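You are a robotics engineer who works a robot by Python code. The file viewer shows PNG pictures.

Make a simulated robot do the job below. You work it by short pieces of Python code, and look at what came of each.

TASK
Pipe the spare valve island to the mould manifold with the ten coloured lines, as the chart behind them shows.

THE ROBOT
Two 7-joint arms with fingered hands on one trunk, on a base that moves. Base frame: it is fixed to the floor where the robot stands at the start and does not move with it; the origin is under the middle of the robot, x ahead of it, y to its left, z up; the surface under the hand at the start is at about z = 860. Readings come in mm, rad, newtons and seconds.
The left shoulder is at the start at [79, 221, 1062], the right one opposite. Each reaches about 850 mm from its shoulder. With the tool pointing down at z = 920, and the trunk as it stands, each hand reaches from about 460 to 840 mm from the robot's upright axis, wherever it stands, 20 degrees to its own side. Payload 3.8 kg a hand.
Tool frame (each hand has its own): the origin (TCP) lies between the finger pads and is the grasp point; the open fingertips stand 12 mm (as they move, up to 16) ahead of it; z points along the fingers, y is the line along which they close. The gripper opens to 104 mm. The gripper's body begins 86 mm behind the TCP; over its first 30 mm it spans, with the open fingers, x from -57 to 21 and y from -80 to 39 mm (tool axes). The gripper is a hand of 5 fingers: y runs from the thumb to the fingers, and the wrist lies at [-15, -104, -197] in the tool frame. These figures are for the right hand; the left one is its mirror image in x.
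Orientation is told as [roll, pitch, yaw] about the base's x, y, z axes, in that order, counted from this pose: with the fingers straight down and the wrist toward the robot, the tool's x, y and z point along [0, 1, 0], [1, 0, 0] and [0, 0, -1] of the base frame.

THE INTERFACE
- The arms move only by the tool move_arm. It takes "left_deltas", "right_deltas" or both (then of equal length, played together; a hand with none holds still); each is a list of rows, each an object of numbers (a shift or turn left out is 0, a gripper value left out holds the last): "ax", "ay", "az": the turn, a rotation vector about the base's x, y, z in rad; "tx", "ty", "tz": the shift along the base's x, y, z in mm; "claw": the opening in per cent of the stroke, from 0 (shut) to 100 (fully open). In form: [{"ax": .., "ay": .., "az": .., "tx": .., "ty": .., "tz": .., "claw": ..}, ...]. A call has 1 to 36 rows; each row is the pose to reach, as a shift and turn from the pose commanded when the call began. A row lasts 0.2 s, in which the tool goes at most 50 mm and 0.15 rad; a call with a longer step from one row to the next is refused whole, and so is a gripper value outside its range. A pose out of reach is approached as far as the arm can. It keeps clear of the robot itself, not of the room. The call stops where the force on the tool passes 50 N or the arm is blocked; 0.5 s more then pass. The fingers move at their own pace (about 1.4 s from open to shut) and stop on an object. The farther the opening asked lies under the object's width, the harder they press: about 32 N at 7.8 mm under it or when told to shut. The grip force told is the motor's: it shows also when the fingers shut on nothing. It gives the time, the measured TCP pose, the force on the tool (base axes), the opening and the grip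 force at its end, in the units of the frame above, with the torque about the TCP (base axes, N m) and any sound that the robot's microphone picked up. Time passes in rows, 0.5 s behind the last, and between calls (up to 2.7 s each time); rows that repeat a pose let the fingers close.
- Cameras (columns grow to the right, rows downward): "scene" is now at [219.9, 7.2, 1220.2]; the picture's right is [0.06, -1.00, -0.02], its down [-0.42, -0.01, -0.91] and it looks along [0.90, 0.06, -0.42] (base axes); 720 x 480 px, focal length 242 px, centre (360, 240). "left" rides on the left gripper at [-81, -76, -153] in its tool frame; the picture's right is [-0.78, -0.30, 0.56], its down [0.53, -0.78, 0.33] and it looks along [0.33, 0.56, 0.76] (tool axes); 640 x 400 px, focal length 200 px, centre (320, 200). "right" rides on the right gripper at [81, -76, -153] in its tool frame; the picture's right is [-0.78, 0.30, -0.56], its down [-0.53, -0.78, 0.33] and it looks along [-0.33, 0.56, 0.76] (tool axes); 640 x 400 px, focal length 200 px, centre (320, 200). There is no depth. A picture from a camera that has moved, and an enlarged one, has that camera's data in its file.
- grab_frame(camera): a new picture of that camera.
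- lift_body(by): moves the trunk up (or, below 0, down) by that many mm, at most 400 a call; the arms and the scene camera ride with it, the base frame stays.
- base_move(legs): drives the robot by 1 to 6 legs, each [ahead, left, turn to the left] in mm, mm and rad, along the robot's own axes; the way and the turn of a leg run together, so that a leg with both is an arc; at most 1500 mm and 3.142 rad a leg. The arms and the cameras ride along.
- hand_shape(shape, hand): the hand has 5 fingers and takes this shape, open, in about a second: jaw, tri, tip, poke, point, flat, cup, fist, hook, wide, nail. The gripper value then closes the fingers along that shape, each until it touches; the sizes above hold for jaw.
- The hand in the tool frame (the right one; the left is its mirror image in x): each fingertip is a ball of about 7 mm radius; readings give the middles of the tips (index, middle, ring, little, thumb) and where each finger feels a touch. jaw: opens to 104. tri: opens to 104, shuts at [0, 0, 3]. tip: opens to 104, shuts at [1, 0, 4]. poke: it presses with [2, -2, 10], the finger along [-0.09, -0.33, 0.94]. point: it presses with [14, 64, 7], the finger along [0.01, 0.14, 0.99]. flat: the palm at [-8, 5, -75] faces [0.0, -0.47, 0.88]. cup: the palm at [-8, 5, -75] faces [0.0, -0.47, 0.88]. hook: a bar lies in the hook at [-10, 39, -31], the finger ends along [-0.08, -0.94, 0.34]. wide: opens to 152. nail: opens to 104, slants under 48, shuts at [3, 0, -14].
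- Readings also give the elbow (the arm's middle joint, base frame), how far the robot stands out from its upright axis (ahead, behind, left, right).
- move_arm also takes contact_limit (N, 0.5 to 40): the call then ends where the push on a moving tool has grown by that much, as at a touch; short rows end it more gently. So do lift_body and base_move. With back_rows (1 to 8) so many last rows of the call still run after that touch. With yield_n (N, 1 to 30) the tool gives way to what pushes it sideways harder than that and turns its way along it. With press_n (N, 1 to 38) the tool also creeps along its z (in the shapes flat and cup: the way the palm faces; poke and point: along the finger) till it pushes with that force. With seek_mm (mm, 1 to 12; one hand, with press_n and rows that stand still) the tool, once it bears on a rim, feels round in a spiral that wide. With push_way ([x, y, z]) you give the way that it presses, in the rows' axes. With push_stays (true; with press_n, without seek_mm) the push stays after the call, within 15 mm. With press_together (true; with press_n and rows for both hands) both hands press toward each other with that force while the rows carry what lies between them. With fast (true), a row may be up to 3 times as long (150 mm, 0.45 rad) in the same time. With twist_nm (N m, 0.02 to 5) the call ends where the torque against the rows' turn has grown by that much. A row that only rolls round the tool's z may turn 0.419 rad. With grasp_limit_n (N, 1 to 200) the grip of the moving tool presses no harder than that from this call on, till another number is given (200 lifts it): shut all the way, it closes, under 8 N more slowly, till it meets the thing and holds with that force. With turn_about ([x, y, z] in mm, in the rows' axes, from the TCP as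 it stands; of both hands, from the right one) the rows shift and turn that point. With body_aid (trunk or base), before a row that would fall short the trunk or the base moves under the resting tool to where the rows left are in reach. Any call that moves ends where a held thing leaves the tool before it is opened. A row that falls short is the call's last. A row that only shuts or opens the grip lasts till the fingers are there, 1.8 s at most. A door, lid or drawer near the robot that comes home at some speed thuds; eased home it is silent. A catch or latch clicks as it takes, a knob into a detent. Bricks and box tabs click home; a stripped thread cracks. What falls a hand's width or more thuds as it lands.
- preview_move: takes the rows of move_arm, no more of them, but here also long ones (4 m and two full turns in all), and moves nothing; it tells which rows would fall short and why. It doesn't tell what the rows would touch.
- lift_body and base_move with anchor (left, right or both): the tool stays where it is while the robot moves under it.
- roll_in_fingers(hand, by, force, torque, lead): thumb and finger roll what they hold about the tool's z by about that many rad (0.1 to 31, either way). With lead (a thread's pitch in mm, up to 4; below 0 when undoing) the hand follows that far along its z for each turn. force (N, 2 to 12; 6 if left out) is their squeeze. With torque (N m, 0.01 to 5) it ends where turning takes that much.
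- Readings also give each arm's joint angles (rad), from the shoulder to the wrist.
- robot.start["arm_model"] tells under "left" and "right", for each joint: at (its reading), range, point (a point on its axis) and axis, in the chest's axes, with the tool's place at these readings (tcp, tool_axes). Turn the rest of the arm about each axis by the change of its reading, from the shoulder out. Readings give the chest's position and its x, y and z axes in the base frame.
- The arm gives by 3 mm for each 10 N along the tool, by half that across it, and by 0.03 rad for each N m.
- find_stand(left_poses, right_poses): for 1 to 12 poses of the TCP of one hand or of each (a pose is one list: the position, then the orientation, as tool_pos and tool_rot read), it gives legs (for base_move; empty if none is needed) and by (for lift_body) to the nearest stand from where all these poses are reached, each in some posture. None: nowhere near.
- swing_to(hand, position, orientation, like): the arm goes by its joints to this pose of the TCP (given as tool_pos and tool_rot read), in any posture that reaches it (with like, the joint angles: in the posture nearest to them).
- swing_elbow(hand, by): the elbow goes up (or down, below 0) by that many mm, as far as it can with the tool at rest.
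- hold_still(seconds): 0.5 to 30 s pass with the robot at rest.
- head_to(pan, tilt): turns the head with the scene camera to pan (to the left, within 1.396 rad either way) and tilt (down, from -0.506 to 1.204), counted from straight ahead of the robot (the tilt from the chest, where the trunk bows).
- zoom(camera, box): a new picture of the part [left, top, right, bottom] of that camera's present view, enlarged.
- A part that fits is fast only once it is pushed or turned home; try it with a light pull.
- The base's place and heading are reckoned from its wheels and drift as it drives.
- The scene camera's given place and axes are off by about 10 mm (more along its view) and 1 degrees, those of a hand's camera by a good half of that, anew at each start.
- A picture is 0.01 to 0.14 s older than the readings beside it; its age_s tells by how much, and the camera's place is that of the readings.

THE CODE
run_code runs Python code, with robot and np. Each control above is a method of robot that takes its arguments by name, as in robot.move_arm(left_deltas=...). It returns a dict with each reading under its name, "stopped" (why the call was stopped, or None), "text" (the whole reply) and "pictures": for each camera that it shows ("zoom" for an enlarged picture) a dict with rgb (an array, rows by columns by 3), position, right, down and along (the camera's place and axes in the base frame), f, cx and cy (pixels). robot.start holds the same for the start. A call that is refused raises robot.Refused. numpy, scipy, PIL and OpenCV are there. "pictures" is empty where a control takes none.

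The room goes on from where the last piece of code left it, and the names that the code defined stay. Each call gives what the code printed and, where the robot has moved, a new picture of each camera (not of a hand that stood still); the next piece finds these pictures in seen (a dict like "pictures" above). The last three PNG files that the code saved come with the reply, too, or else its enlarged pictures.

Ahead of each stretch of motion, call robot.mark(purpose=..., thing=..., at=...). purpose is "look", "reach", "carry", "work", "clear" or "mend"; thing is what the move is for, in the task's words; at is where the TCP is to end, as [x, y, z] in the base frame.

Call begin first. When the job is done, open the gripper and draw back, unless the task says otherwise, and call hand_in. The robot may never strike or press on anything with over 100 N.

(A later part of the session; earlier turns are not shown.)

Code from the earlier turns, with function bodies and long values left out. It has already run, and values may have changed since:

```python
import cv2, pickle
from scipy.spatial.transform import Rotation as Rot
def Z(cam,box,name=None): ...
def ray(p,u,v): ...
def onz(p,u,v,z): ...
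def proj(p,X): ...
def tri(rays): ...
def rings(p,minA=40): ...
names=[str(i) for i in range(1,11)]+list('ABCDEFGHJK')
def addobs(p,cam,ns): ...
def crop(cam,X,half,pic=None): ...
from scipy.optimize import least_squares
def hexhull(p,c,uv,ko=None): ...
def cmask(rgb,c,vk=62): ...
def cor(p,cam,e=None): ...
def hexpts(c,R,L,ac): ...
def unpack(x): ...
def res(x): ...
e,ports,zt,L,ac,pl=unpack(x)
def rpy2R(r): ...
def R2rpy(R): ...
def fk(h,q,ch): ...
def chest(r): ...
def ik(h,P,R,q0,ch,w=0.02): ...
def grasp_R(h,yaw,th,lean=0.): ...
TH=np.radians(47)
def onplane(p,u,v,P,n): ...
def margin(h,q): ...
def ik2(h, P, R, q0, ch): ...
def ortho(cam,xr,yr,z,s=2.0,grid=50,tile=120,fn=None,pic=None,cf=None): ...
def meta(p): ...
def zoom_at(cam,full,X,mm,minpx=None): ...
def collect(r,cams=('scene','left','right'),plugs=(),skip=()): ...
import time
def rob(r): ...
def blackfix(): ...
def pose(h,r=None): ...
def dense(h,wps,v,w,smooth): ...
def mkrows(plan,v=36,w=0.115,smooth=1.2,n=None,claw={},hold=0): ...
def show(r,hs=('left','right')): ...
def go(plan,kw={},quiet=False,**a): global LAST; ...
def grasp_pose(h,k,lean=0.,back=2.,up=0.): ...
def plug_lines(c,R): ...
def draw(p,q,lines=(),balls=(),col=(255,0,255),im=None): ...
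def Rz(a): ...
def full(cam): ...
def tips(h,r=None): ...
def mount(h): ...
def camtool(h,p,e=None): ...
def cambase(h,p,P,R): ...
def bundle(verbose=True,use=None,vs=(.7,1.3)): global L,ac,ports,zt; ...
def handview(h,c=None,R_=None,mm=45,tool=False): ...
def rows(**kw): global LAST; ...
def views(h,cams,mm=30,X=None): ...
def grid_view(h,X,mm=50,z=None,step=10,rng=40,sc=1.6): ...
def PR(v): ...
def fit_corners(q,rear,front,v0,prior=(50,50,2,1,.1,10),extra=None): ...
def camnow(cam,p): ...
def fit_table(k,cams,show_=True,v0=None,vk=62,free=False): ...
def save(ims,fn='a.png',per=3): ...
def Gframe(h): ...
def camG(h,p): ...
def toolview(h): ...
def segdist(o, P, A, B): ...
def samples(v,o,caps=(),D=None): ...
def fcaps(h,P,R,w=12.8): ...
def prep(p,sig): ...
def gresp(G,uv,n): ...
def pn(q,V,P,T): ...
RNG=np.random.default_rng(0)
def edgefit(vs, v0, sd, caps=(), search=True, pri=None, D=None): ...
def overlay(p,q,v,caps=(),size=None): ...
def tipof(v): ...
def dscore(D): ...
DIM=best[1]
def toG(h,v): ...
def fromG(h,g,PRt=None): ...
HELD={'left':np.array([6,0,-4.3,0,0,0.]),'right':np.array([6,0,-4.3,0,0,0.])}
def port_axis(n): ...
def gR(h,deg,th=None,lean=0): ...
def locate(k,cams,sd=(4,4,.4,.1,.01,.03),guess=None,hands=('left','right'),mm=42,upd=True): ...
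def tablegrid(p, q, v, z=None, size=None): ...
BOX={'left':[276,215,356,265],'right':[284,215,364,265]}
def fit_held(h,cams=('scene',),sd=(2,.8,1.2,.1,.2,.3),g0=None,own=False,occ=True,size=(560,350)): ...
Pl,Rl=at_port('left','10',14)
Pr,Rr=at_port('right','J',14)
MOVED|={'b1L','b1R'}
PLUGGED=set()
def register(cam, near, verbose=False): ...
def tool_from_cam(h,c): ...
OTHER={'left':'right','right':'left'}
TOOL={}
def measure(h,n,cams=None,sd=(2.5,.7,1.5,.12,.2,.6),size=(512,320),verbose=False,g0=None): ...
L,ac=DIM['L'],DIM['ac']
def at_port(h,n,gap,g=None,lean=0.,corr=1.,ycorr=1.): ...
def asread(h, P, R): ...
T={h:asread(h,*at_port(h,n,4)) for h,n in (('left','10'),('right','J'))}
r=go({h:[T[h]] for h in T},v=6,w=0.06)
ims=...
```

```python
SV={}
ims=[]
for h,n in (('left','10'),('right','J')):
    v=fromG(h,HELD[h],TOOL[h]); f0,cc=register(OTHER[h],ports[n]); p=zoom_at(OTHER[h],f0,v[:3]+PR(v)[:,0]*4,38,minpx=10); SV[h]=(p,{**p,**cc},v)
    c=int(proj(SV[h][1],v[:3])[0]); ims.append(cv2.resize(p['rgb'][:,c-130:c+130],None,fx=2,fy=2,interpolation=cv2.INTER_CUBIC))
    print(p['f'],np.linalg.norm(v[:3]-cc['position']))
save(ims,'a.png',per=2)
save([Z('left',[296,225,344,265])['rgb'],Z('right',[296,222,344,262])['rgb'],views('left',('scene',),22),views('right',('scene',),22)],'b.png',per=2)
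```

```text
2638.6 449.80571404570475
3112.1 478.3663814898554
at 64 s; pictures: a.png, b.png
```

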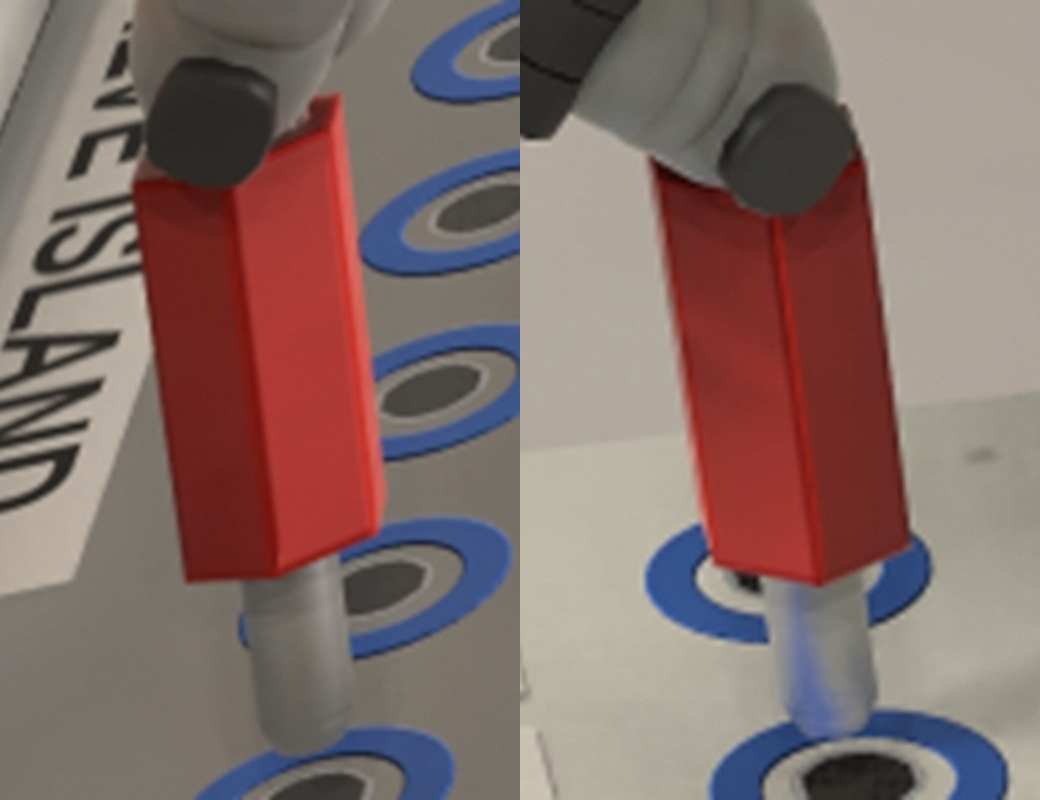

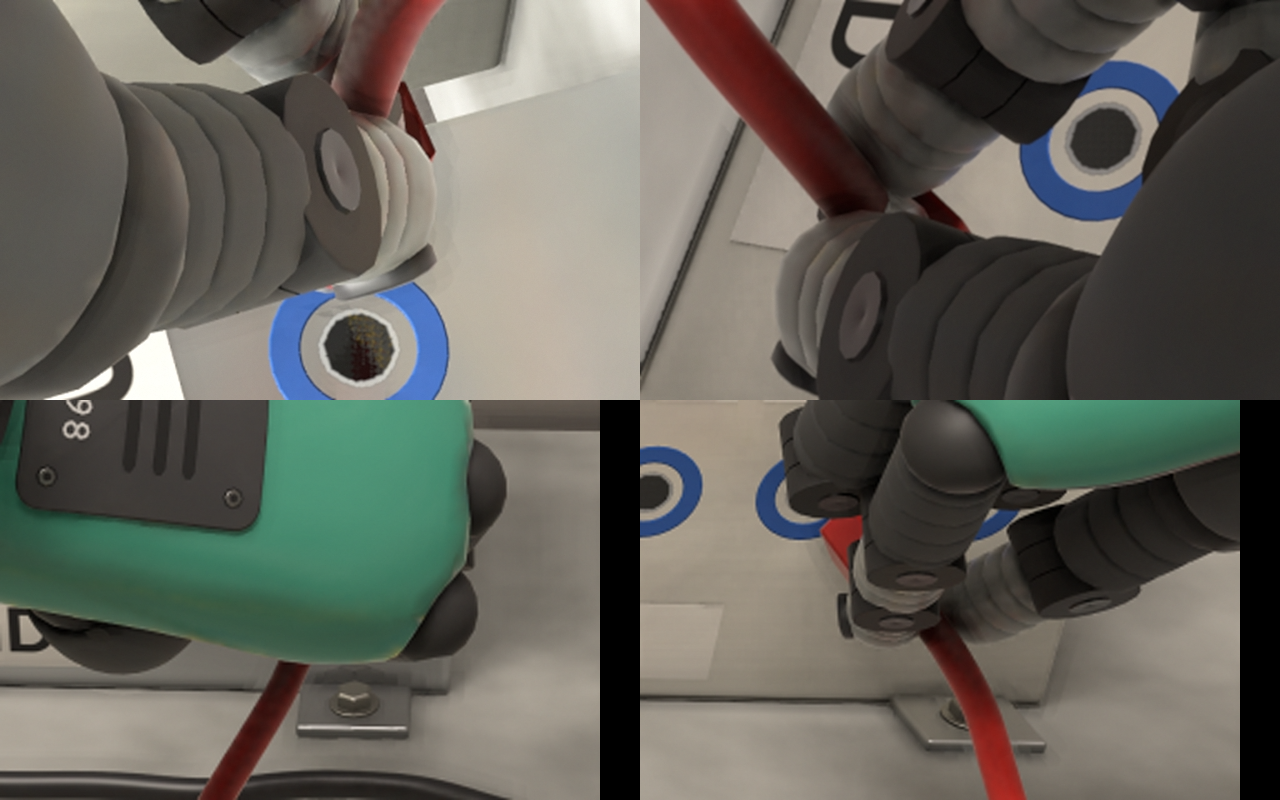

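```python
def softmask(rgb,c):
    f=cv2.GaussianBlur(rgb,(0,0),.8).astype(np.float32)+2; R_,G_,B_=f[...,0],f[...,1],f[...,2]
    if c=='r': x=(R_-np.maximum(G_,B_))/(R_+10)/.55
    if c=='y': x=(np.minimum(R_,G_*1.3)-B_-np.maximum(R_-1.6*G_,0)*2)/(R_+10)/.72
    if c=='g': x=(G_-np.maximum(R_,B_*1.25))/(G_+10)/.3
    if c=='b': x=(B_-np.maximum(R_*1.1,G_*.7))/(B_+10)/.36
    if c=='k': x=(110-f.max(2))/70
    return np.clip((x-.25)/.5,0,1)
def sil_samples(v,o):
    R=PR(v); oc=R.T@(o-v[:3]); Lh=DIM['L']/2; a=np.arange(7)*np.pi/3; V=np.stack([0*a,np.cos(a),np.sin(a)],1)*DIM['ac']/2
    nf=np.stack([0*a[:6],np.cos(a[:6]+np.pi/6),np.sin(a[:6]+np.pi/6)],1); vis=nf@oc>DIM['ac']*.433; vr=oc[0]<-Lh; vf=oc[0]>Lh; ex=np.eye(3)[0]; P=[];T=[]
    def add(A,B,n):
        for t in (np.arange(n)+.5)/n: P.append(A+(B-A)*t);T.append((B-A)/np.linalg.norm(B-A))
    for i in range(6):
        if vis[i]!=vr: add(V[i]-Lh*ex,V[i+1]-Lh*ex,10)
        if vis[i]!=vf: add(V[i]+Lh*ex,V[i+1]+Lh*ex,10)
        if vis[i]!=vis[i-1]: add(V[i]-Lh*ex,V[i]+Lh*ex,22)
    return np.array(P),np.array(T)
def samp(im,uv):
    m=(uv.reshape(-1,1,2)-.5).astype(np.float32)
    return np.concatenate([cv2.remap(im,m[i:i+30000],None,cv2.INTER_LINEAR)[:,0] for i in range(0,len(m),30000)]).reshape(uv.shape[:-1])
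def jointfit(side,peeks,c,v0,C0,caps,pri,iters=14):
    # side: full edge model; peeks: only the coloured outline
    mu=v0.copy(); Cv=C0.copy(); M=[softmask(p['rgb'],c) for p,q in side+peeks]
    sc=[q['f']/((v0[:3]-q['position'])@q['along']) for p,q in side+peeks]
    for it,sig in enumerate(np.geomspace(.8,.16,iters)):
        V=RNG.multivariate_normal(mu,Cv,700); V[0]=mu; S=-0.5*(pri(V)**2).sum(1)
        for j,((p,q),s,m) in enumerate(zip(side+peeks,sc,M)):
            if j<len(side):
                P,T,K=samples(mu,q['position'],caps)
                if len(P)>3: S+=(np.tanh(gresp(prep(p,max(sig*s,1)),*pn(q,V,P,T))/45)*np.where(K==1,.7,np.where(K==2,1.5,1))).sum(1)
            if c=='k' and j>=len(side): continue
            P,T=sil_samples(mu,q['position']); uv,n=pn(q,V,P,T); n=n*np.sign(((uv-proj(q,V[:,:3])[:,None])*n).sum(-1,keepdims=True))
            sg=max(sig*s*(1 if j<len(side) else 1.5),1); mb=cv2.GaussianBlur(m,(0,0),sg); S+=np.maximum(samp(mb,uv-n*sg)-samp(mb,uv+n*sg),0).sum(1)*(.8 if j<len(side) else 1.3)
        E=V[np.argsort(-S)[:50]]; mu=E[:25].mean(0); Cv=np.cov(E.T)*1.4+0.15*Cv
    return mu,np.cov(E.T),S.max()
def measure(h,n,c,cams=None,sd=(2.5,.7,1.5,.12,.2,.6),size=(480,300),verbose=False,g0=None,peek=('scene',),tries=2):
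    fo,co=register(h,ports[n],verbose); P,R=tool_from_cam(h,co); TOOL[h]=(P,R); G=R@Gframe(h)
    v0=fromG(h,HELD[h] if g0 is None else np.array(g0,float),(P,R)); side=[]; peeks=[]
    for cam in (cams or (OTHER[h],)):
        f0,cc=register(cam,ports[n],verbose); p=zoom_at(cam,f0,v0[:3]+PR(v0)[:,0]*2,46,minpx=16)
        if p is not None: side.append((p,{**p,**cc}))
    p=Z(h,BOX[h]); peeks.append((p,{**p,**co}))
    for cam in peek:
        f0,cc=register(cam,ports[n],verbose); p=zoom_at(cam,f0,v0[:3],32,minpx=14); peeks.append((p,{**p,**cc}))
    caps=fcaps(h,P,R,w=9.3); caps.append((P+R@[0,9.3,4],P+R@[0,12,5],8)); sd=np.array(sd); arm=21.5; f0=v0[:3]-PR(v0)[:,0]*arm; f0=f0-G[:,1]*((f0-P)@G[:,1])
    def pri(V):
        Rs=Rot.from_euler('ZYX',V[:,3:6]).as_matrix(); return np.hstack([(V[:,:3]-arm*Rs[:,:,0]-f0)@G,V[:,3:]-v0[3:]])/sd
    v,cov,nn=edgefit(side,v0,[2.5,2,3,*sd[3:]],caps,pri=pri)
    res=[jointfit(side,peeks,c,v,cov*9+np.diag([.3,.3,.3,.01,.01,.03])**2,caps,pri) for _ in range(tries)]
    v,cov,_=max(res,key=lambda x:x[2])
    g=np.r_[G.T@(v[:3]-P),Rot.from_matrix(G.T@PR(v)).as_euler('ZYX')]; g[5]=(g[5]+np.pi/6)%(np.pi/3)-np.pi/6
    print(h,n,'pinch',(g[:3]-arm*PR(g)[:,0]).round(1),np.degrees(g[3:]).round(1),'port-tip',(ports[n]-tipof(v)).round(1),'axis',np.degrees(v[3:5]).round(1),'alt y',[(round(float((ports[n]-tipof(x[0]))[1]),1),round(float(x[2]))) for x in res],'tool-read',(P-pose(h)[0]).round(1))
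    HELD[h]=g; ims=[overlay(p,q,v,caps,size) for p,q in side]
    for p,q in peeks:
        im=p['rgb'].copy(); Ps,_=sil_samples(v,q['position']); Rv=PR(v)
        for u in proj(q,v[:3]+Ps[::2]@Rv.T): cv2.circle(im,tuple(np.round((u-.5)*16).astype(int)),20,(0,255,255),-1,cv2.LINE_AA,4)
        ims.append(cv2.resize(draw(p,q,[],[(v[:3]+Rv[:,0]*(L/2+DIM['sl']-3.45),3.45)],im=im),size,interpolation=cv2.INTER_AREA))
    return v,ims
BOX={'left':[280,218,360,268],'right':[280,218,360,268]}
ims=[]; t0=time.time()
for h,n in (('left','10'),('right','J')): ims+=measure(h,n,'r')[1]
save(ims,per=3); print(time.time()-t0)
```

```text
left 10 pinch [ 4.8 -0.9 -6.9] [-3.8  5.  -4.7] port-tip [ 6.7  5.5 -1.6] axis [-5.8 -0.6] alt y [(5.5, 79), (5.5, 79)] tool-read [-0.6 -0.2 -0.4]
right J pinch [ 2.7  0.  -6.9] [ -0.9 -13.2   2.6] port-tip [ 2.2  3.9 -0.7] axis [-3.2 -0.9] alt y [(3.9, 92), (3.9, 91)] tool-read [ 1.2 -0.3  0.7]
46.65755748748779
at 64 s; pictures: a.png
```

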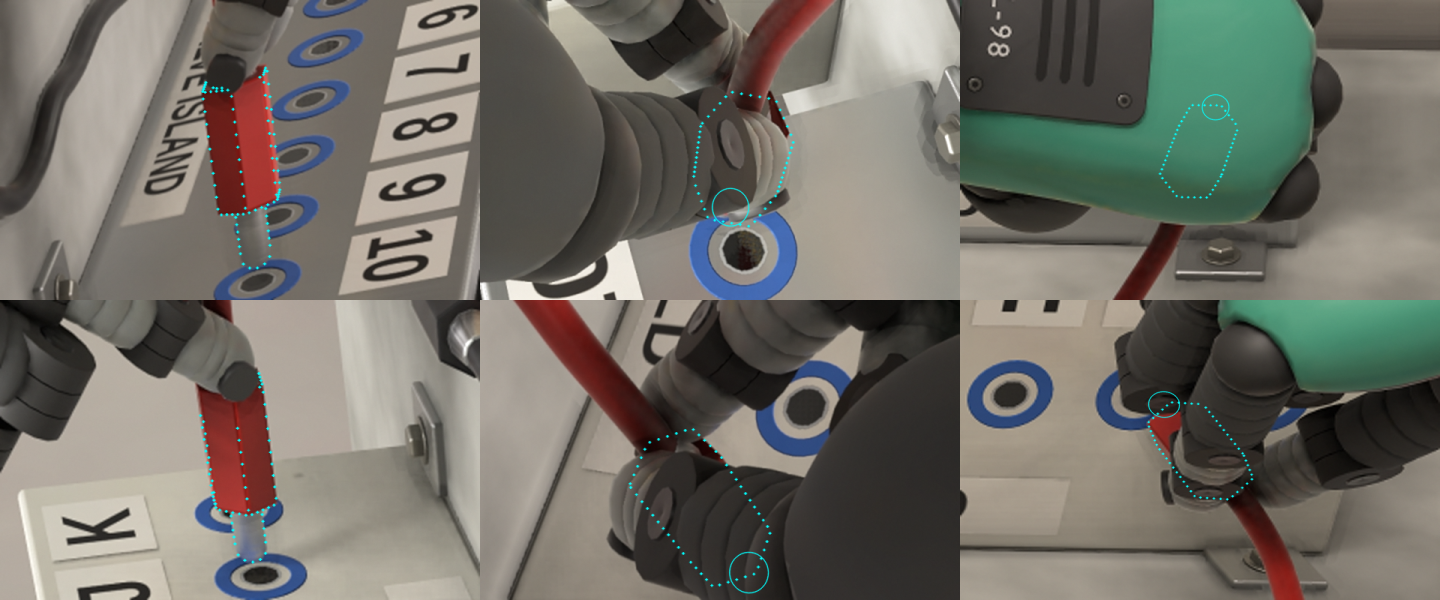

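```python
HELD['left'][3]-=np.radians(0.8)
T={h:asread(h,*at_port(h,n,2.5)) for h,n in (('left','10'),('right','J'))}
robot.mark(purpose='carry',thing='far red line to ports 10 and J',at=T['right'][0].tolist())
r=go({h:[T[h]] for h in T},v=4,w=0.04)
robot.mark(purpose='work',thing='red plug into port J',at=(T['right'][0]+[9.5,0,0]).tolist())
r=rows(right_deltas=[dict(tx=float(x)) for x in np.linspace(1.5,9.5,7)],contact_limit=2.5); show(r,('right',))
ims=[]
for h,n in (('left','10'),('right','J')): ims+=measure(h,n,'r',tries=1)[1]
save(ims,per=3)
```

```text
t 65.9 stopped None
  left [821.3, 79.6, 916.7] [0.908, -0.004, -1.475] F [0.1, 1.4, -0.2] M [-0.01, 0.01, 0.04] w 0.0 gf 4.7 q [1.717, 0.571, -1.461, 1.36, 1.292, -0.56, -0.916] el [411.6, 380.9, 1038.4]
  right [826.7, -266.9, 918.7] [-0.587, -0.002, 1.594] F [0.3, 0.1, -0.8] M [0.01, 0.03, 0.02] w 0.0 gf 2.6 q [1.799, 0.618, -1.374, 0.614, 2.131, -1.206, -1.909] el [405.0, -338.9, 1061.4]
  > left_touch: [[-1.4, 5.2, 6.9], -, -, -, [-1.3, -1.8, 7.4]]
  > right_touch: [[1.6, 3.1, 6.4], -, -, -, [1.2, -4.5, 6.5]]
  > left joints allow a turn about the tool's z of: [2.443, -3.84]
  > right joints allow a turn about the tool's z of: [0.873, -0.175]
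t 68.1 stopped stopped in row 7 (right hand): the force on the tool changed by as much as was asked; the commanded pose now lies on the row's line, as far along as the tool got
  right [834.8, -267.8, 918.3] [-0.587, -0.002, 1.592] F [-2.7, 0.0, 1.0] M [0.0, 0.01, -0.01] w 0.0 gf 5.6 q [1.812, 0.538, -1.361, 0.468, 2.133, -1.244, -1.967] el [413.3, -319.8, 1067.9]
  > left_touch: [[-1.5, 4.3, 6.5], -, -, -, [-0.9, -2.1, 6.8]]
  > right_touch: [[1.3, 4.0, 6.5], -, -, -, [0.2, -2.7, 7.0]]
  > right joints allow a turn about the tool's z of: [0.873, 0.0]
  > stopped in row 7 (right hand): the force on the tool changed by as much as was asked; the commanded pose now lies on the row's line, as far along as the tool got
left 10 pinch [ 4.7 -0.8 -6.8] [-3.3  5.  -4. ] port-tip [ 1.7 -0.6 -0.3] axis [ 2.1 -0.1] alt y [(-0.6, 73)] tool-read [-0.2  1.1 -0.1]
right J pinch [ 3.   0.7 -6.8] [ -1.5 -12.3   3.1] port-tip [-5.4  0.2  0.2] axis [-0.2  1. ] alt y [(0.2, 96)] tool-read [ 0.3 -0.5  0. ]
at 68 s; pictures: scene, right, left, a.png
```

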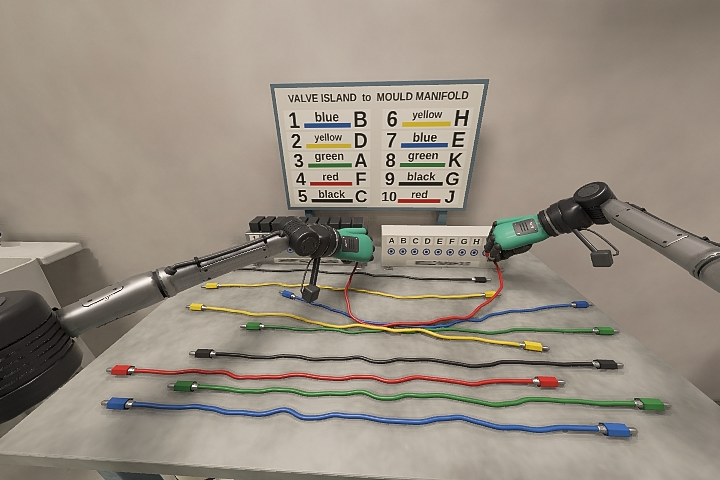

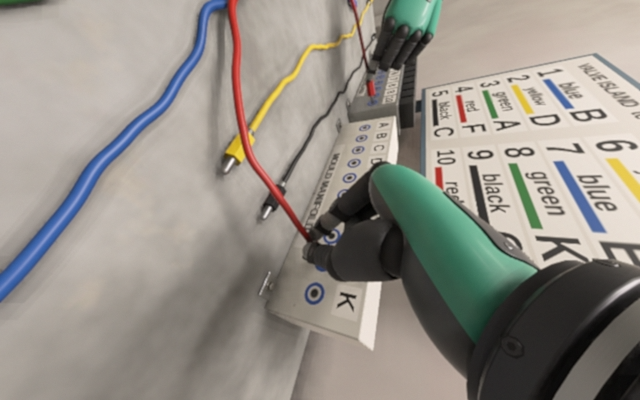

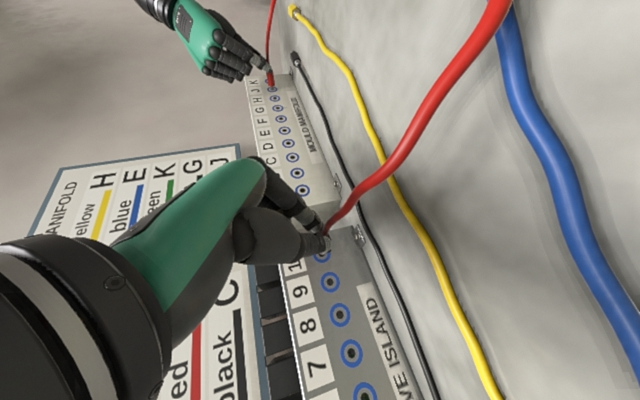

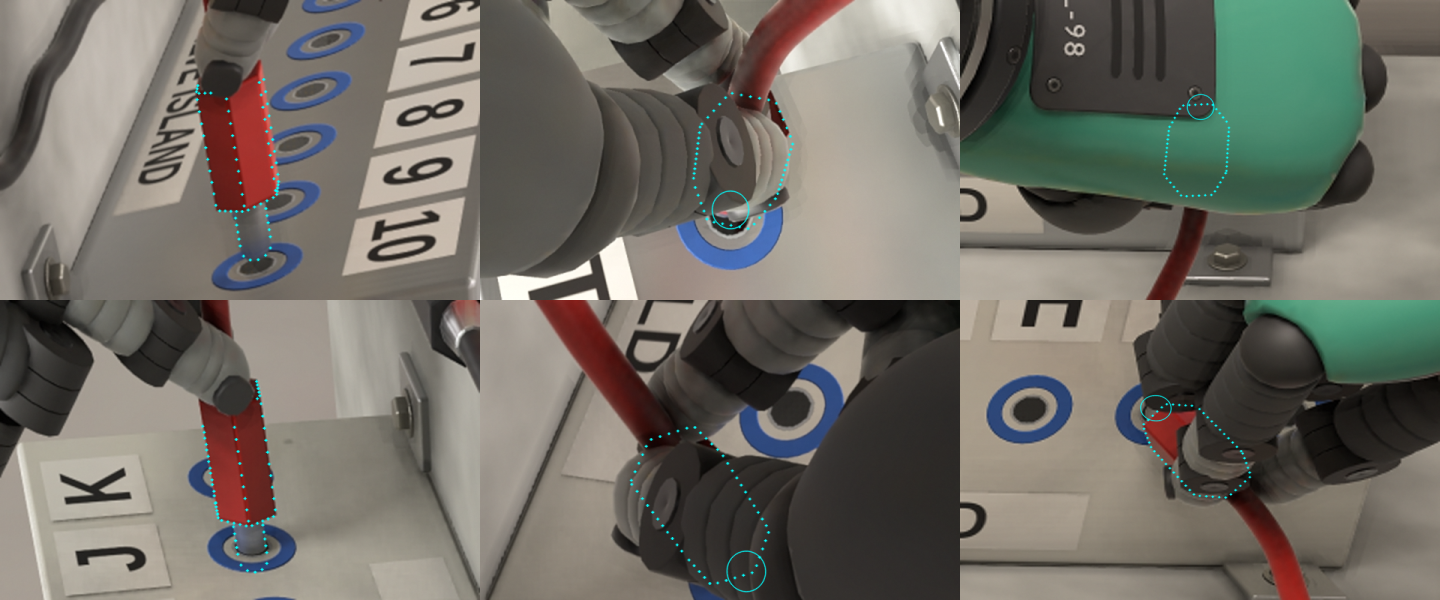

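```python
robot.mark(purpose='work',thing='red plug into port J',at=(pose('right')[0]+[10,0,0]).tolist())
r=rows(right_deltas=[dict(tx=float(x),tz=-min(x/5,1.)) for x in np.linspace(1.5,12,8)],contact_limit=12,grasp_limit_n=12); show(r,('right',)); print(r['right_fingertips'])
def sideview(h,n,mm=50,size=(560,350)):
    o=OTHER[h]; p=zoom_at(o,full(o),ports[n]-[20,0,0],mm); return cv2.resize(p['rgb'],size,interpolation=cv2.INTER_AREA)
save([sideview('right','J'),cv2.resize(Z('right',BOX['right'])['rgb'],(560,350))],per=2)
```

```text
t 69.7 stopped None
  right [839.6, -267.0, 918.5] [-0.586, -0.003, 1.6] F [-5.0, -0.3, -0.3] M [0.05, 0.02, -0.03] w 0.0 gf 11.6 q [1.822, 0.396, -1.243, 0.208, 2.037, -1.325, -2.072] el [430.2, -283.8, 1074.9]
  > left_touch: [[-0.6, 5.3, 6.0], -, -, -, [-0.4, -2.0, 7.0]]
  > right_touch: [[1.7, 3.4, 6.2], -, -, -, [-0.7, -3.0, 5.8]]
  > right hand out of reach, approached as far as the arm can: row 6 (row 6: the arm is stretched; short by 4.0 mm and 0.0 rad)
  > right joints allow a turn about the tool's z of: [0.0, 0.0]
[[1.6, 7.6, 5.8], [-9.0, -2.0, -57.1], [-25.3, -4.0, -65.7], [-36.7, -6.1, -69.4], [-0.8, -7.9, 4.2]]
at 70 s; pictures: scene, right, a.png
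```

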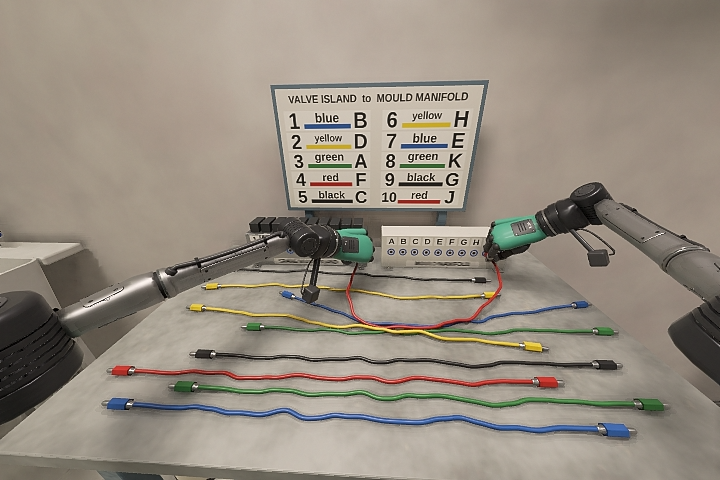

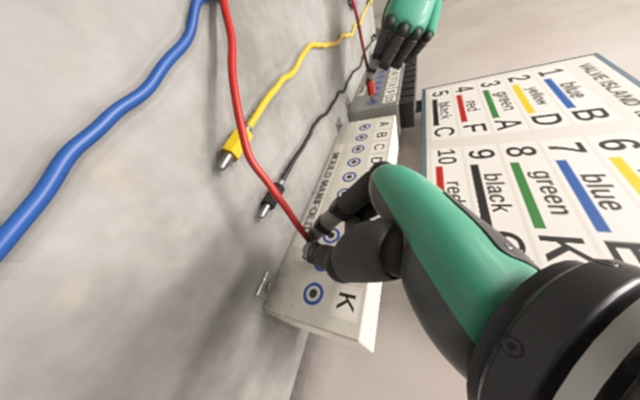

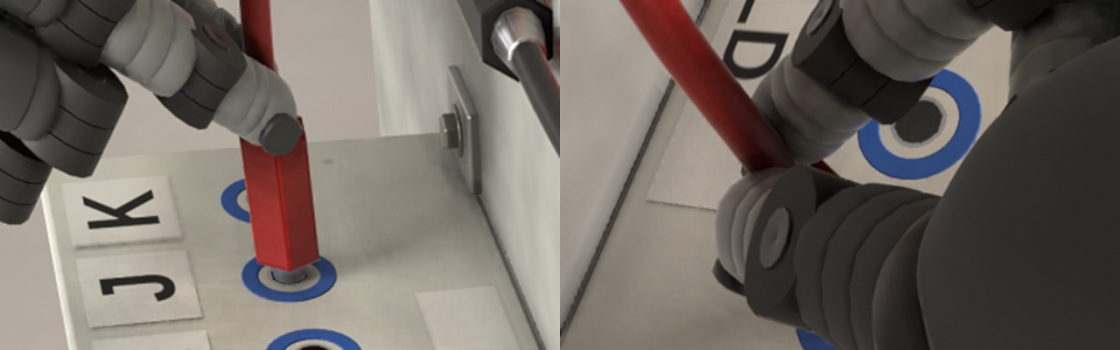

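```python
print(robot.preview_move(right_deltas=[{}])['text'])
P,R=pose('right'); piv=(R@[0.5,0,6]).tolist()
rw=[dict(ay=-float(a)) for a in (0.04,0.09,0.14,0.17)]+[dict(ay=-0.17,tx=float(x)) for x in (1.5,3,4.5,6,7,8,9)]
print(robot.preview_move(right_deltas=rw,turn_about=piv)['text'] if False else '')
r=rows(right_deltas=rw,turn_about=piv,contact_limit=11); show(r,('right',)); print(r['right_fingertips'])
save([sideview('right','J'),cv2.resize(Z('right',BOX['right'])['rgb'],(560,350))],per=2)
```

```text
every row is in reach
right fingertips at the last pose, as now bent (base frame): [[841.0, -258.0, 911.0], [815.0, -269.0, 970.0], [824.0, -271.0, 985.0], [832.0, -273.0, 995.0], [842.0, -274.0, 913.0]]

t 72.2 stopped None
  right [844.7, -268.0, 917.3] [-0.752, -0.002, 1.595] F [-10.1, -0.7, 0.7] M [-0.02, 0.08, -0.05] w 0.0 gf 12.6 q [1.71, 0.665, -1.253, 0.714, 2.086, -1.068, -2.0] el [394.8, -356.1, 1044.6]
  > left_touch: [[-1.2, 4.5, 6.8], -, -, -, [-0.9, -1.4, 7.3]]
  > right_touch: [[2.4, 4.5, 5.9], -, -, -, [0.9, -3.6, 5.8]]
  > right joints allow a turn about the tool's z of: [0.873, -0.175]
  > heard: snap
[[1.6, 7.6, 5.8], [-9.0, -2.0, -57.1], [-25.3, -4.0, -65.7], [-36.7, -6.1, -69.4], [0.0, -8.7, 3.8]]
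at 72 s; pictures: scene, right, a.png
```

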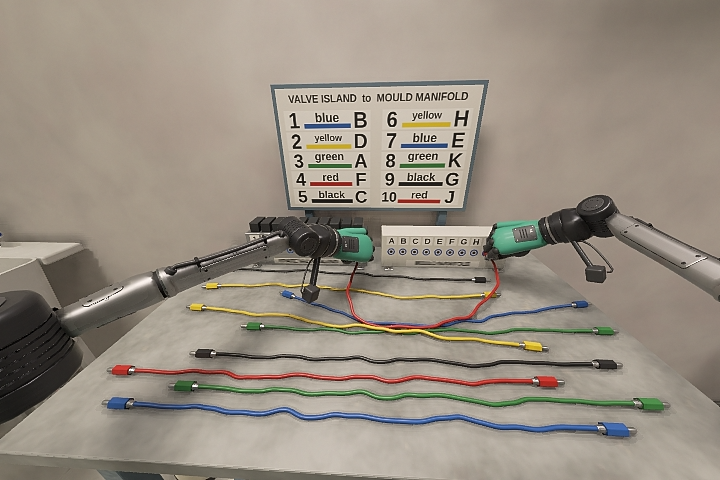

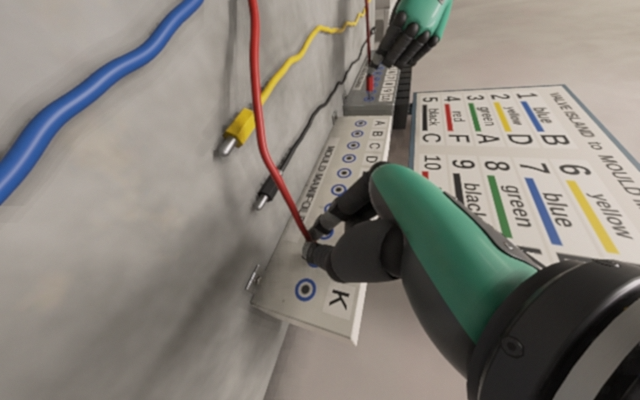

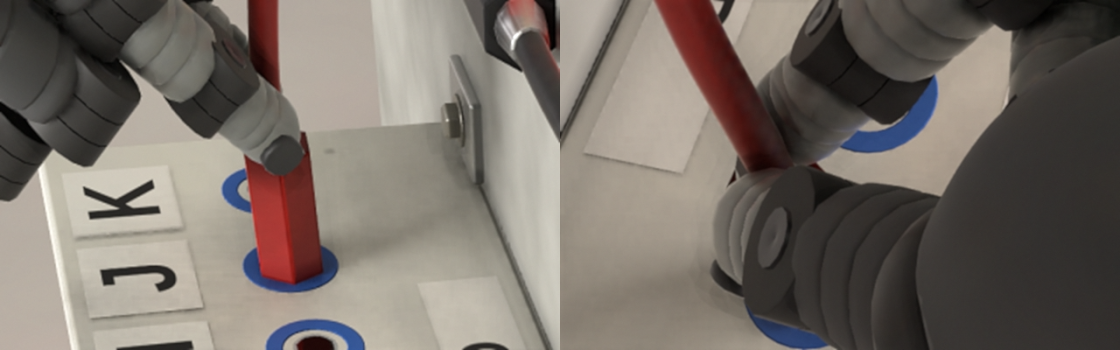

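```python
robot.mark(purpose='work',thing='red plug in port J, light pull',at=(pose('right')[0]+[-5,0,0]).tolist())
r=rows(right_deltas=[dict(tx=-2.5),dict(tx=-5),dict(tx=-6.5),dict(tx=-6.5),dict(tx=-6.5)]); show(r,('right',))
i0=sideview('right','J')
p0=pose('left')[0]
robot.mark(purpose='work',thing='red plug into port 10',at=(p0+[17,0,0]).tolist())
r=rows(left_deltas=[dict(tx=float(x)) for x in np.linspace(1.5,9,6)],contact_limit=3.5); show(r,('left',))
print('travel',pose('left')[0]-p0)
save([i0,sideview('left','10')],per=2)
```

```text
t 73.6 stopped None
  right [842.4, -266.8, 915.2] [-0.752, -0.002, 1.596] F [0.9, -0.8, 0.7] M [-0.01, 0.01, 0.01] w 0.0 gf 6.2 q [1.7, 0.691, -1.251, 0.764, 2.079, -1.051, -1.983] el [391.6, -360.8, 1043.0]
  > left_mean force: [0.13, -0.18, -0.24]
  > left_touch: [[-0.2, 4.8, 7.2], -, -, -, [-1.2, -2.2, 7.0]]
  > right_mean force: [0.3, -0.35, 0.1]
  > right_touch: [[0.5, 2.6, 6.0], -, -, -, [-0.2, -4.0, 6.8]]
  > right joints allow a turn about the tool's z of: [0.873, -0.349]
t 75.6 stopped stopped in row 6 (left hand): the force on the tool changed by as much as was asked; the commanded pose now lies on the row's line, as far along as the tool got
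  left [828.3, 78.3, 917.1] [0.907, -0.007, -1.478] F [-1.9, 0.0, 0.8] M [-0.01, 0.01, 0.04] w 0.0 gf 7.9 q [1.716, 0.545, -1.452, 1.309, 1.326, -0.559, -0.963] el [416.0, 374.3, 1037.1]
  > left_touch: [[-2.8, 2.9, 7.0], -, -, -, [-0.7, -2.7, 7.0]]
  > right_touch: [[1.1, 1.6, 7.1], -, -, -, [1.3, -5.2, 6.9]]
  > left joints allow a turn about the tool's z of: [1.571, -3.665]
  > stopped in row 6 (left hand): the force on the tool changed by as much as was asked; the commanded pose now lies on the row's line, as far along as the tool got
travel [ 7.5 -0.2  0.7]
at 76 s; pictures: scene, left, a.png
```

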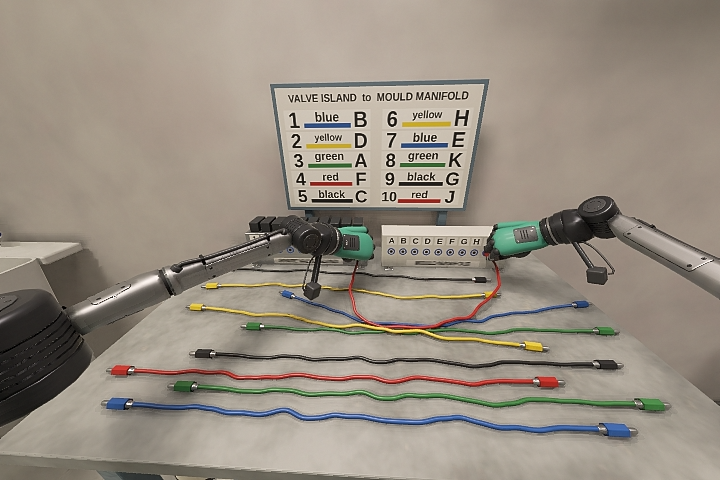

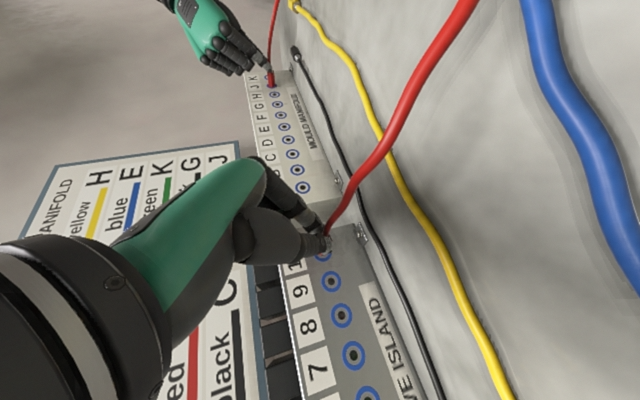

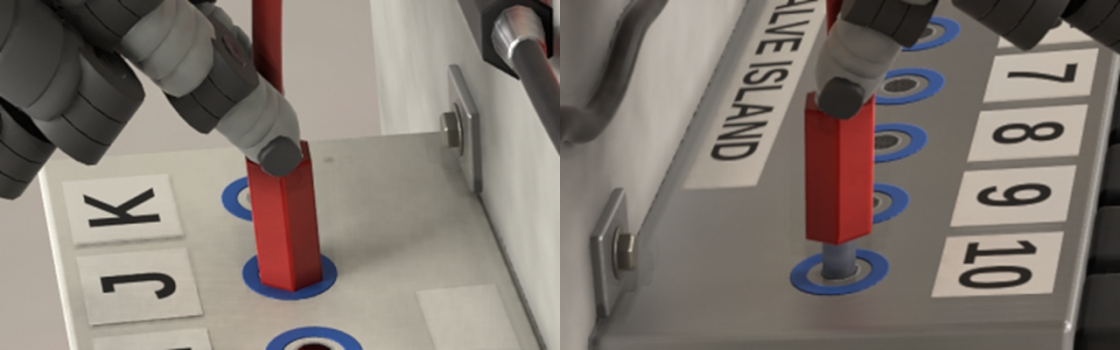

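```python
r=rows(left_deltas=[dict(tx=float(x),tz=-min(x/5,1.)) for x in (2,4,6,8,10,12,13.5,15,16,17,18)],contact_limit=9,grasp_limit_n=12); show(r,('left',)); print(r['left_fingertips'])
i0=sideview('left','10'); snap='snap' in r['text']
if snap:
    F=-r['left_wrist_force'][0]; d=F*0.62+4
    robot.mark(purpose='work',thing='red plugs in ports 10 and J, light pull',at=(pose('left')[0]+[-4,0,0]).tolist())
    r=rows(left_deltas=[dict(tx=-d*s) for s in (.35,.7,1,1,1)],right_deltas=[dict(tx=-4*s) for s in (.2,.6,1,1,1)]); show(r)
save([i0,sideview('left','10'),sideview('right','J')],per=3)
```

```text
t 77.5 stopped stopped in row 7 (left hand): the force on the tool changed by as much as was asked; the commanded pose now lies on the row's line, as far along as the tool got
  left [835.1, 76.6, 916.7] [0.908, -0.004, -1.476] F [-3.5, 1.0, 0.4] M [0.0, 0.03, -0.03] w 0.0 gf 5.0 q [1.712, 0.524, -1.442, 1.269, 1.351, -0.56, -1.002] el [415.7, 366.7, 1037.3]
  > left_touch: [[-2.1, 2.8, 8.1], -, -, -, [-3.9, -3.2, 7.5]]
  > right_touch: [[0.6, 1.2, 6.6], -, -, -, [0.5, -4.9, 7.1]]
  > left joints allow a turn about the tool's z of: [1.396, -3.491]
  > stopped in row 7 (left hand): the force on the tool changed by as much as was asked; the commanded pose now lies on the row's line, as far along as the tool got
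[[-0.5, 6.2, 4.9], [8.4, -2.6, -53.0], [25.3, -7.0, -60.6], [35.6, -7.7, -65.8], [-1.3, -8.5, 5.3]]
at 78 s; pictures: scene, left, a.png
```

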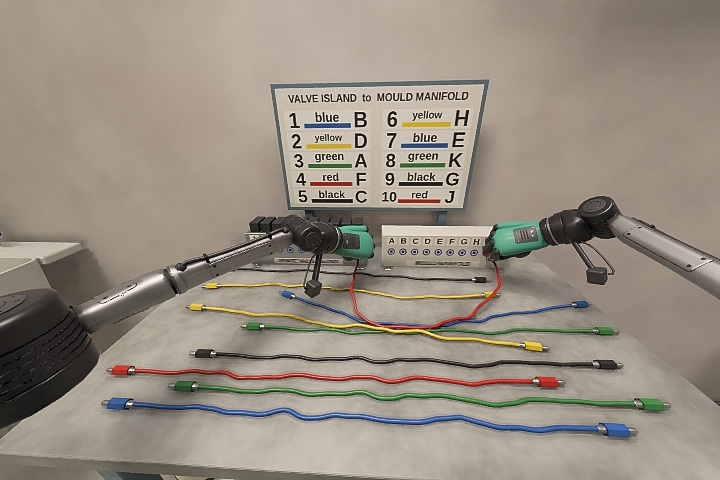

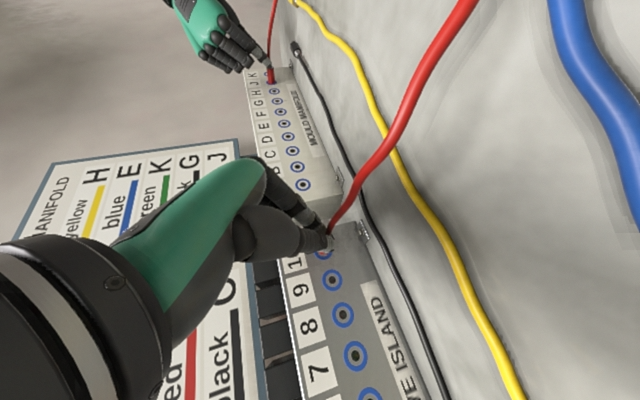

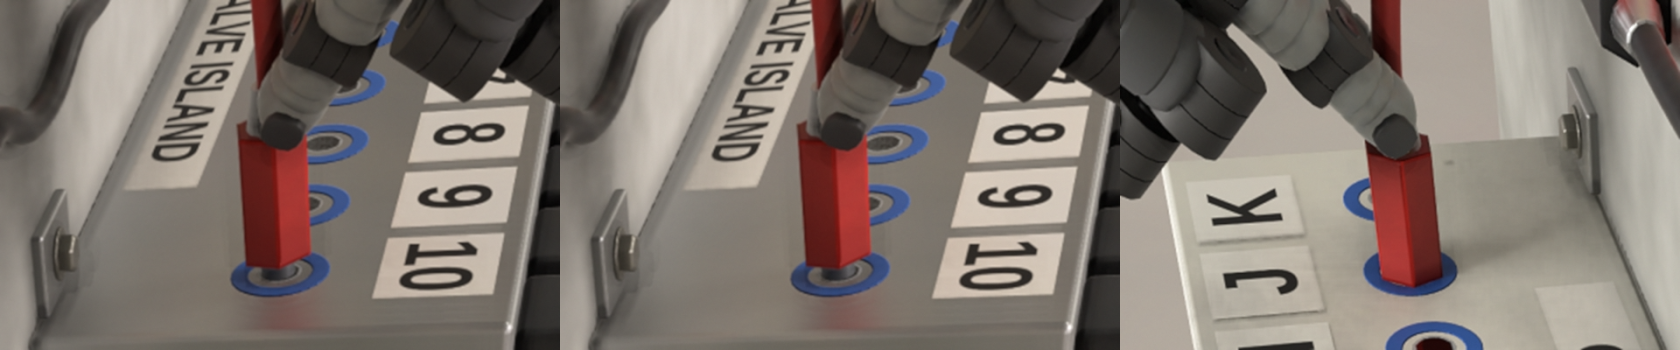

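```python
robot.mark(purpose='work',thing='red plug into port 10',at=(pose('left')[0]+[4,0,0]).tolist())
r=rows(left_deltas=[dict(tx=float(x),tz=-min(x/2,2.),ty=min(x/4,1)) for x in (1.5,3,4.5,6,7.5,9,10)],contact_limit=13); show(r,('left',)); print(r['left_fingertips'])
i0=sideview('left','10'); snap='snap' in r['text']
if snap:
    F=-r['left_wrist_force'][0]; d=F*0.62+4
    robot.mark(purpose='work',thing='red plugs in ports 10 and J, light pull',at=(pose('left')[0]+[-4,0,0]).tolist())
    r=rows(left_deltas=[dict(tx=-d*s) for s in (.35,.7,1,1,1)],right_deltas=[dict(tx=-4*s) for s in (.2,.6,1,1,1)]); show(r)
save([i0,sideview('left','10'),sideview('right','J')],per=3)
```

```text
t 79.4 stopped stopped in row 7 (left hand): the force on the tool changed by as much as was asked; the commanded pose now lies on the row's line, as far along as the tool got
  left [836.2, 77.8, 918.4] [0.908, -0.004, -1.476] F [-6.1, 1.2, 3.3] M [0.0, 0.04, -0.01] w 0.0 gf 5.2 q [1.707, 0.517, -1.435, 1.255, 1.36, -0.562, -1.019] el [416.5, 367.6, 1037.0]
  > left_touch: [[-2.6, 2.6, 7.9], -, -, -, [-5.1, -2.4, 8.7]]
  > right_touch: [[0.9, 1.3, 7.6], -, -, -, [1.2, -4.8, 6.3]]
  > left joints allow a turn about the tool's z of: [1.222, -3.316]
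  > stopped in row 7 (left hand): the force on the tool changed by as much as was asked; the commanded pose now lies on the row's line, as far along as the tool got
[[-1.6, 6.3, 6.1], [8.4, -2.6, -53.0], [25.3, -7.0, -60.6], [35.6, -7.7, -65.8], [-3.2, -8.6, 5.7]]
at 79 s; pictures: scene, a.png
```

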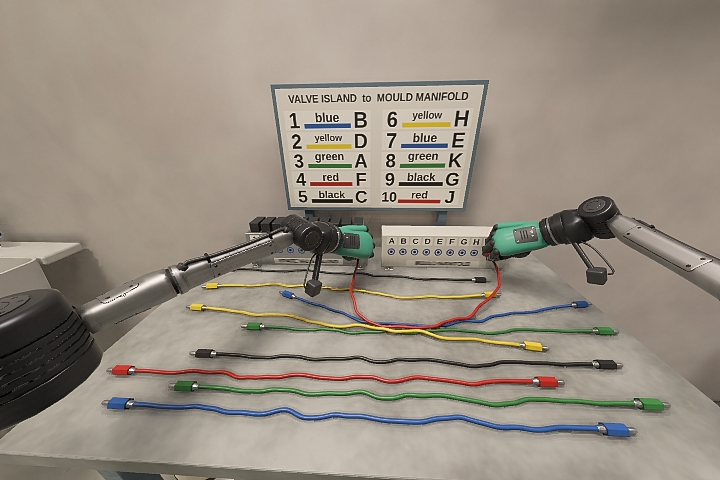

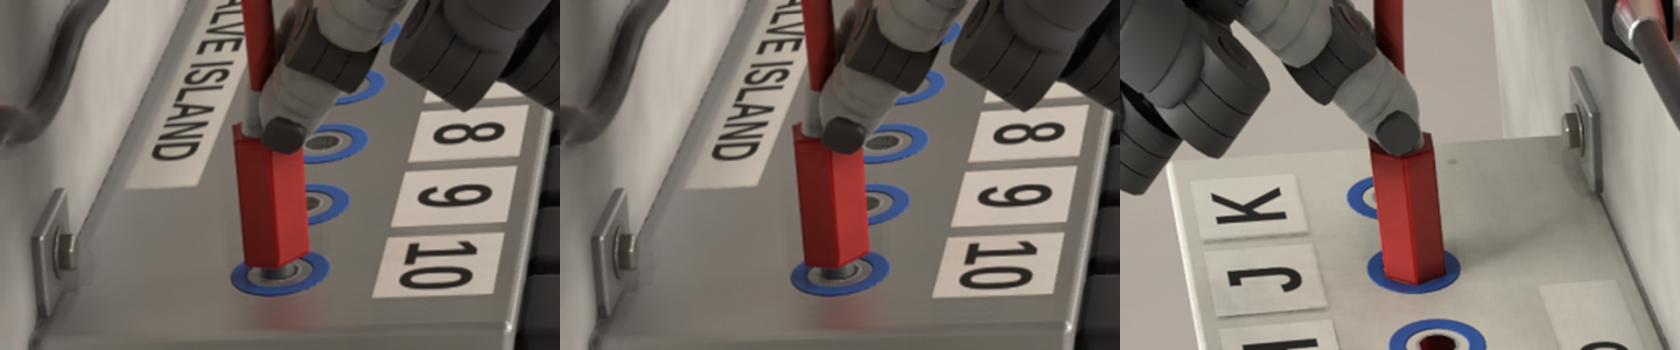

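```python
BALL=np.array([0.,0,4.3])
def on_axis(h,n,back,th=None,dz=0.):
    # ball centres on the port's axis, `back` mm before the face
    a=port_axis(n); R=grasp_R(h,a,TH if th is None else th); return ports[n]-back*np.array([np.cos(a),np.sin(a),0])+[0,0,dz]-R@BALL,R
def retool(h,n):
    fo,co=register(h,ports[n]); TOOL[h]=tool_from_cam(h,co); return TOOL[h]
retool('left','10'); print(TOOL['left'][0]-pose('left')[0])
P,R=asread('left',*on_axis('left','10',38,np.radians(49)))
robot.mark(purpose='mend',thing='red plug in port 10',at=P.tolist())
F=np.array(r['left_wrist_force']); p0=pose('left')[0]
# the commanded pose leads the measured one by the arm's give under the present force
r=go({'left':[(p0+[-4.5,0,1.5],None),(P+[-2,0,1.5],R)]},n=4,claw={'left':{0:13}})
retool('left','10'); P,R=asread('left',*on_axis('left','10',38,np.radians(49))); print('left over',P-pose('left')[0])
d=P-pose('left')[0]
r=rows(left_deltas=[dict(tx=d[0],ty=d[1],tz=d[2]),dict(tx=d[0],ty=d[1],tz=d[2]),dict(tx=d[0],ty=d[1],tz=d[2],claw=0)],grasp_limit_n=12); show(r,('left',)); print(r['left_fingertips'])
save([sideview('left','10'),cv2.resize(Z('left',BOX['left'])['rgb'],(560,350))],per=3)
```

```text
[-0.17  1.56 -0.9 ]
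t 80.7 stopped None
  left [836.0, 80.7, 910.5] [0.861, 0.002, -1.562] F [0.5, 0.3, 0.2] M [-0.03, 0.03, 0.02] w 14.1 gf 0.0 q [1.679, 0.497, -1.372, 1.176, 1.567, -0.634, -1.281] el [418.6, 359.7, 1031.6]
  > right_touch: [[1.5, 1.3, 6.9], -, -, -, [1.6, -5.7, 7.6]]
  > left joints allow a turn about the tool's z of: [1.047, -0.349]
left over [-0.85 -0.73  2.2 ]
t 82.6 stopped None
  left [835.3, 80.0, 913.1] [0.861, 0.002, -1.562] F [-1.5, 0.7, 1.0] M [-0.02, -0.03, -0.01] w 0.4 gf 5.2 q [1.682, 0.501, -1.372, 1.183, 1.564, -0.637, -1.274] el [419.4, 360.2, 1034.8]
  > left_mean force: [-0.65, 0.38, 0.43]
  > left_touch: [[-0.6, 2.3, 6.0], -, -, -, [-1.3, -4.2, 4.1]]
  > right_mean force: [-1.55, 0.05, 0.69]
  > right_touch: [[2.0, 1.2, 6.7], -, -, -, [1.1, -4.5, 7.1]]
  > left joints allow a turn about the tool's z of: [1.222, -0.349]
[[-1.3, 7.4, 4.3], [8.2, -3.8, -51.3], [25.5, -7.6, -60.1], [36.3, -7.2, -66.0], [0.2, -9.3, 3.4]]
at 83 s; pictures: scene, left, a.png
```

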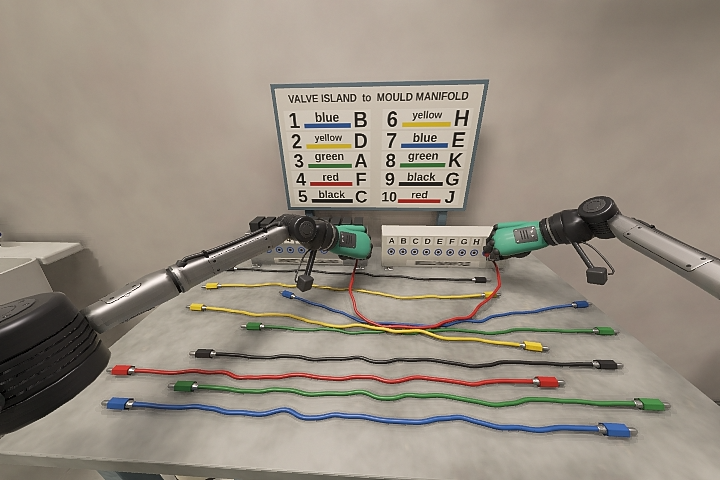

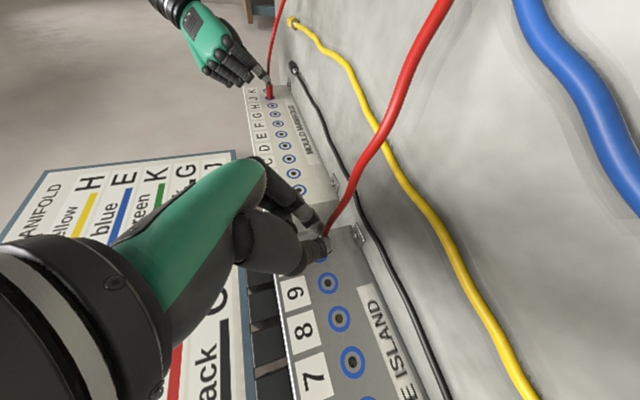

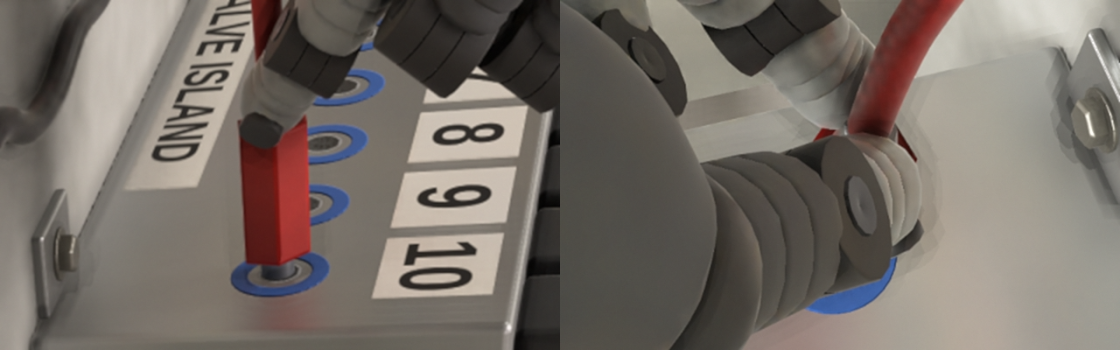

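```python
robot.mark(purpose='work',thing='red plug into port 10',at=(pose('left')[0]+[5,0,0]).tolist())
r=rows(left_deltas=[dict(tx=float(x),tz=-x*.08) for x in (1.5,3,4.5,6,7.5,9,10.5,12,13)],contact_limit=14); show(r,('left',)); print(r['left_fingertips'])
i0=sideview('left','10'); snap='snap' in r['text']
if snap:
    F=-r['left_wrist_force'][0]; d=F*0.62+4
    robot.mark(purpose='work',thing='red plugs in ports 10 and J, light pull',at=(pose('left')[0]+[-4,0,0]).tolist())
    r=rows(left_deltas=[dict(tx=-d*s) for s in (.35,.7,1,1,1)],right_deltas=[dict(tx=-5*s) for s in (.2,.6,1,1,1)]); show(r)
save([i0,sideview('left','10'),sideview('right','J')],per=3)
```

```text
t 84.7 stopped stopped in row 8 (left hand): the force on the tool changed by as much as was asked; the commanded pose now lies on the row's line, as far along as the tool got
  left [839.7, 79.5, 917.6] [0.856, -0.005, -1.564] F [-4.3, 1.4, 3.4] M [0.0, 0.01, 0.03] w 0.0 gf 4.8 q [1.681, 0.482, -1.354, 1.148, 1.583, -0.651, -1.304] el [420.1, 358.5, 1030.0]
  > left_touch: [[-1.8, 3.4, 7.0], -, -, -, [-1.1, -5.2, 6.6]]
  > right_touch: [[0.6, 0.5, 6.7], -, -, -, [1.0, -4.6, 7.4]]
  > left joints allow a turn about the tool's z of: [1.047, -0.349]
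  > stopped in row 8 (left hand): the force on the tool changed by as much as was asked; the commanded pose now lies on the row's line, as far along as the tool got
[[-1.4, 6.1, 3.6], [8.0, -2.6, -53.6], [25.0, -6.3, -61.3], [36.0, -7.4, -67.7], [-1.1, -8.3, 2.3]]
at 85 s; pictures: scene, left, a.png
```

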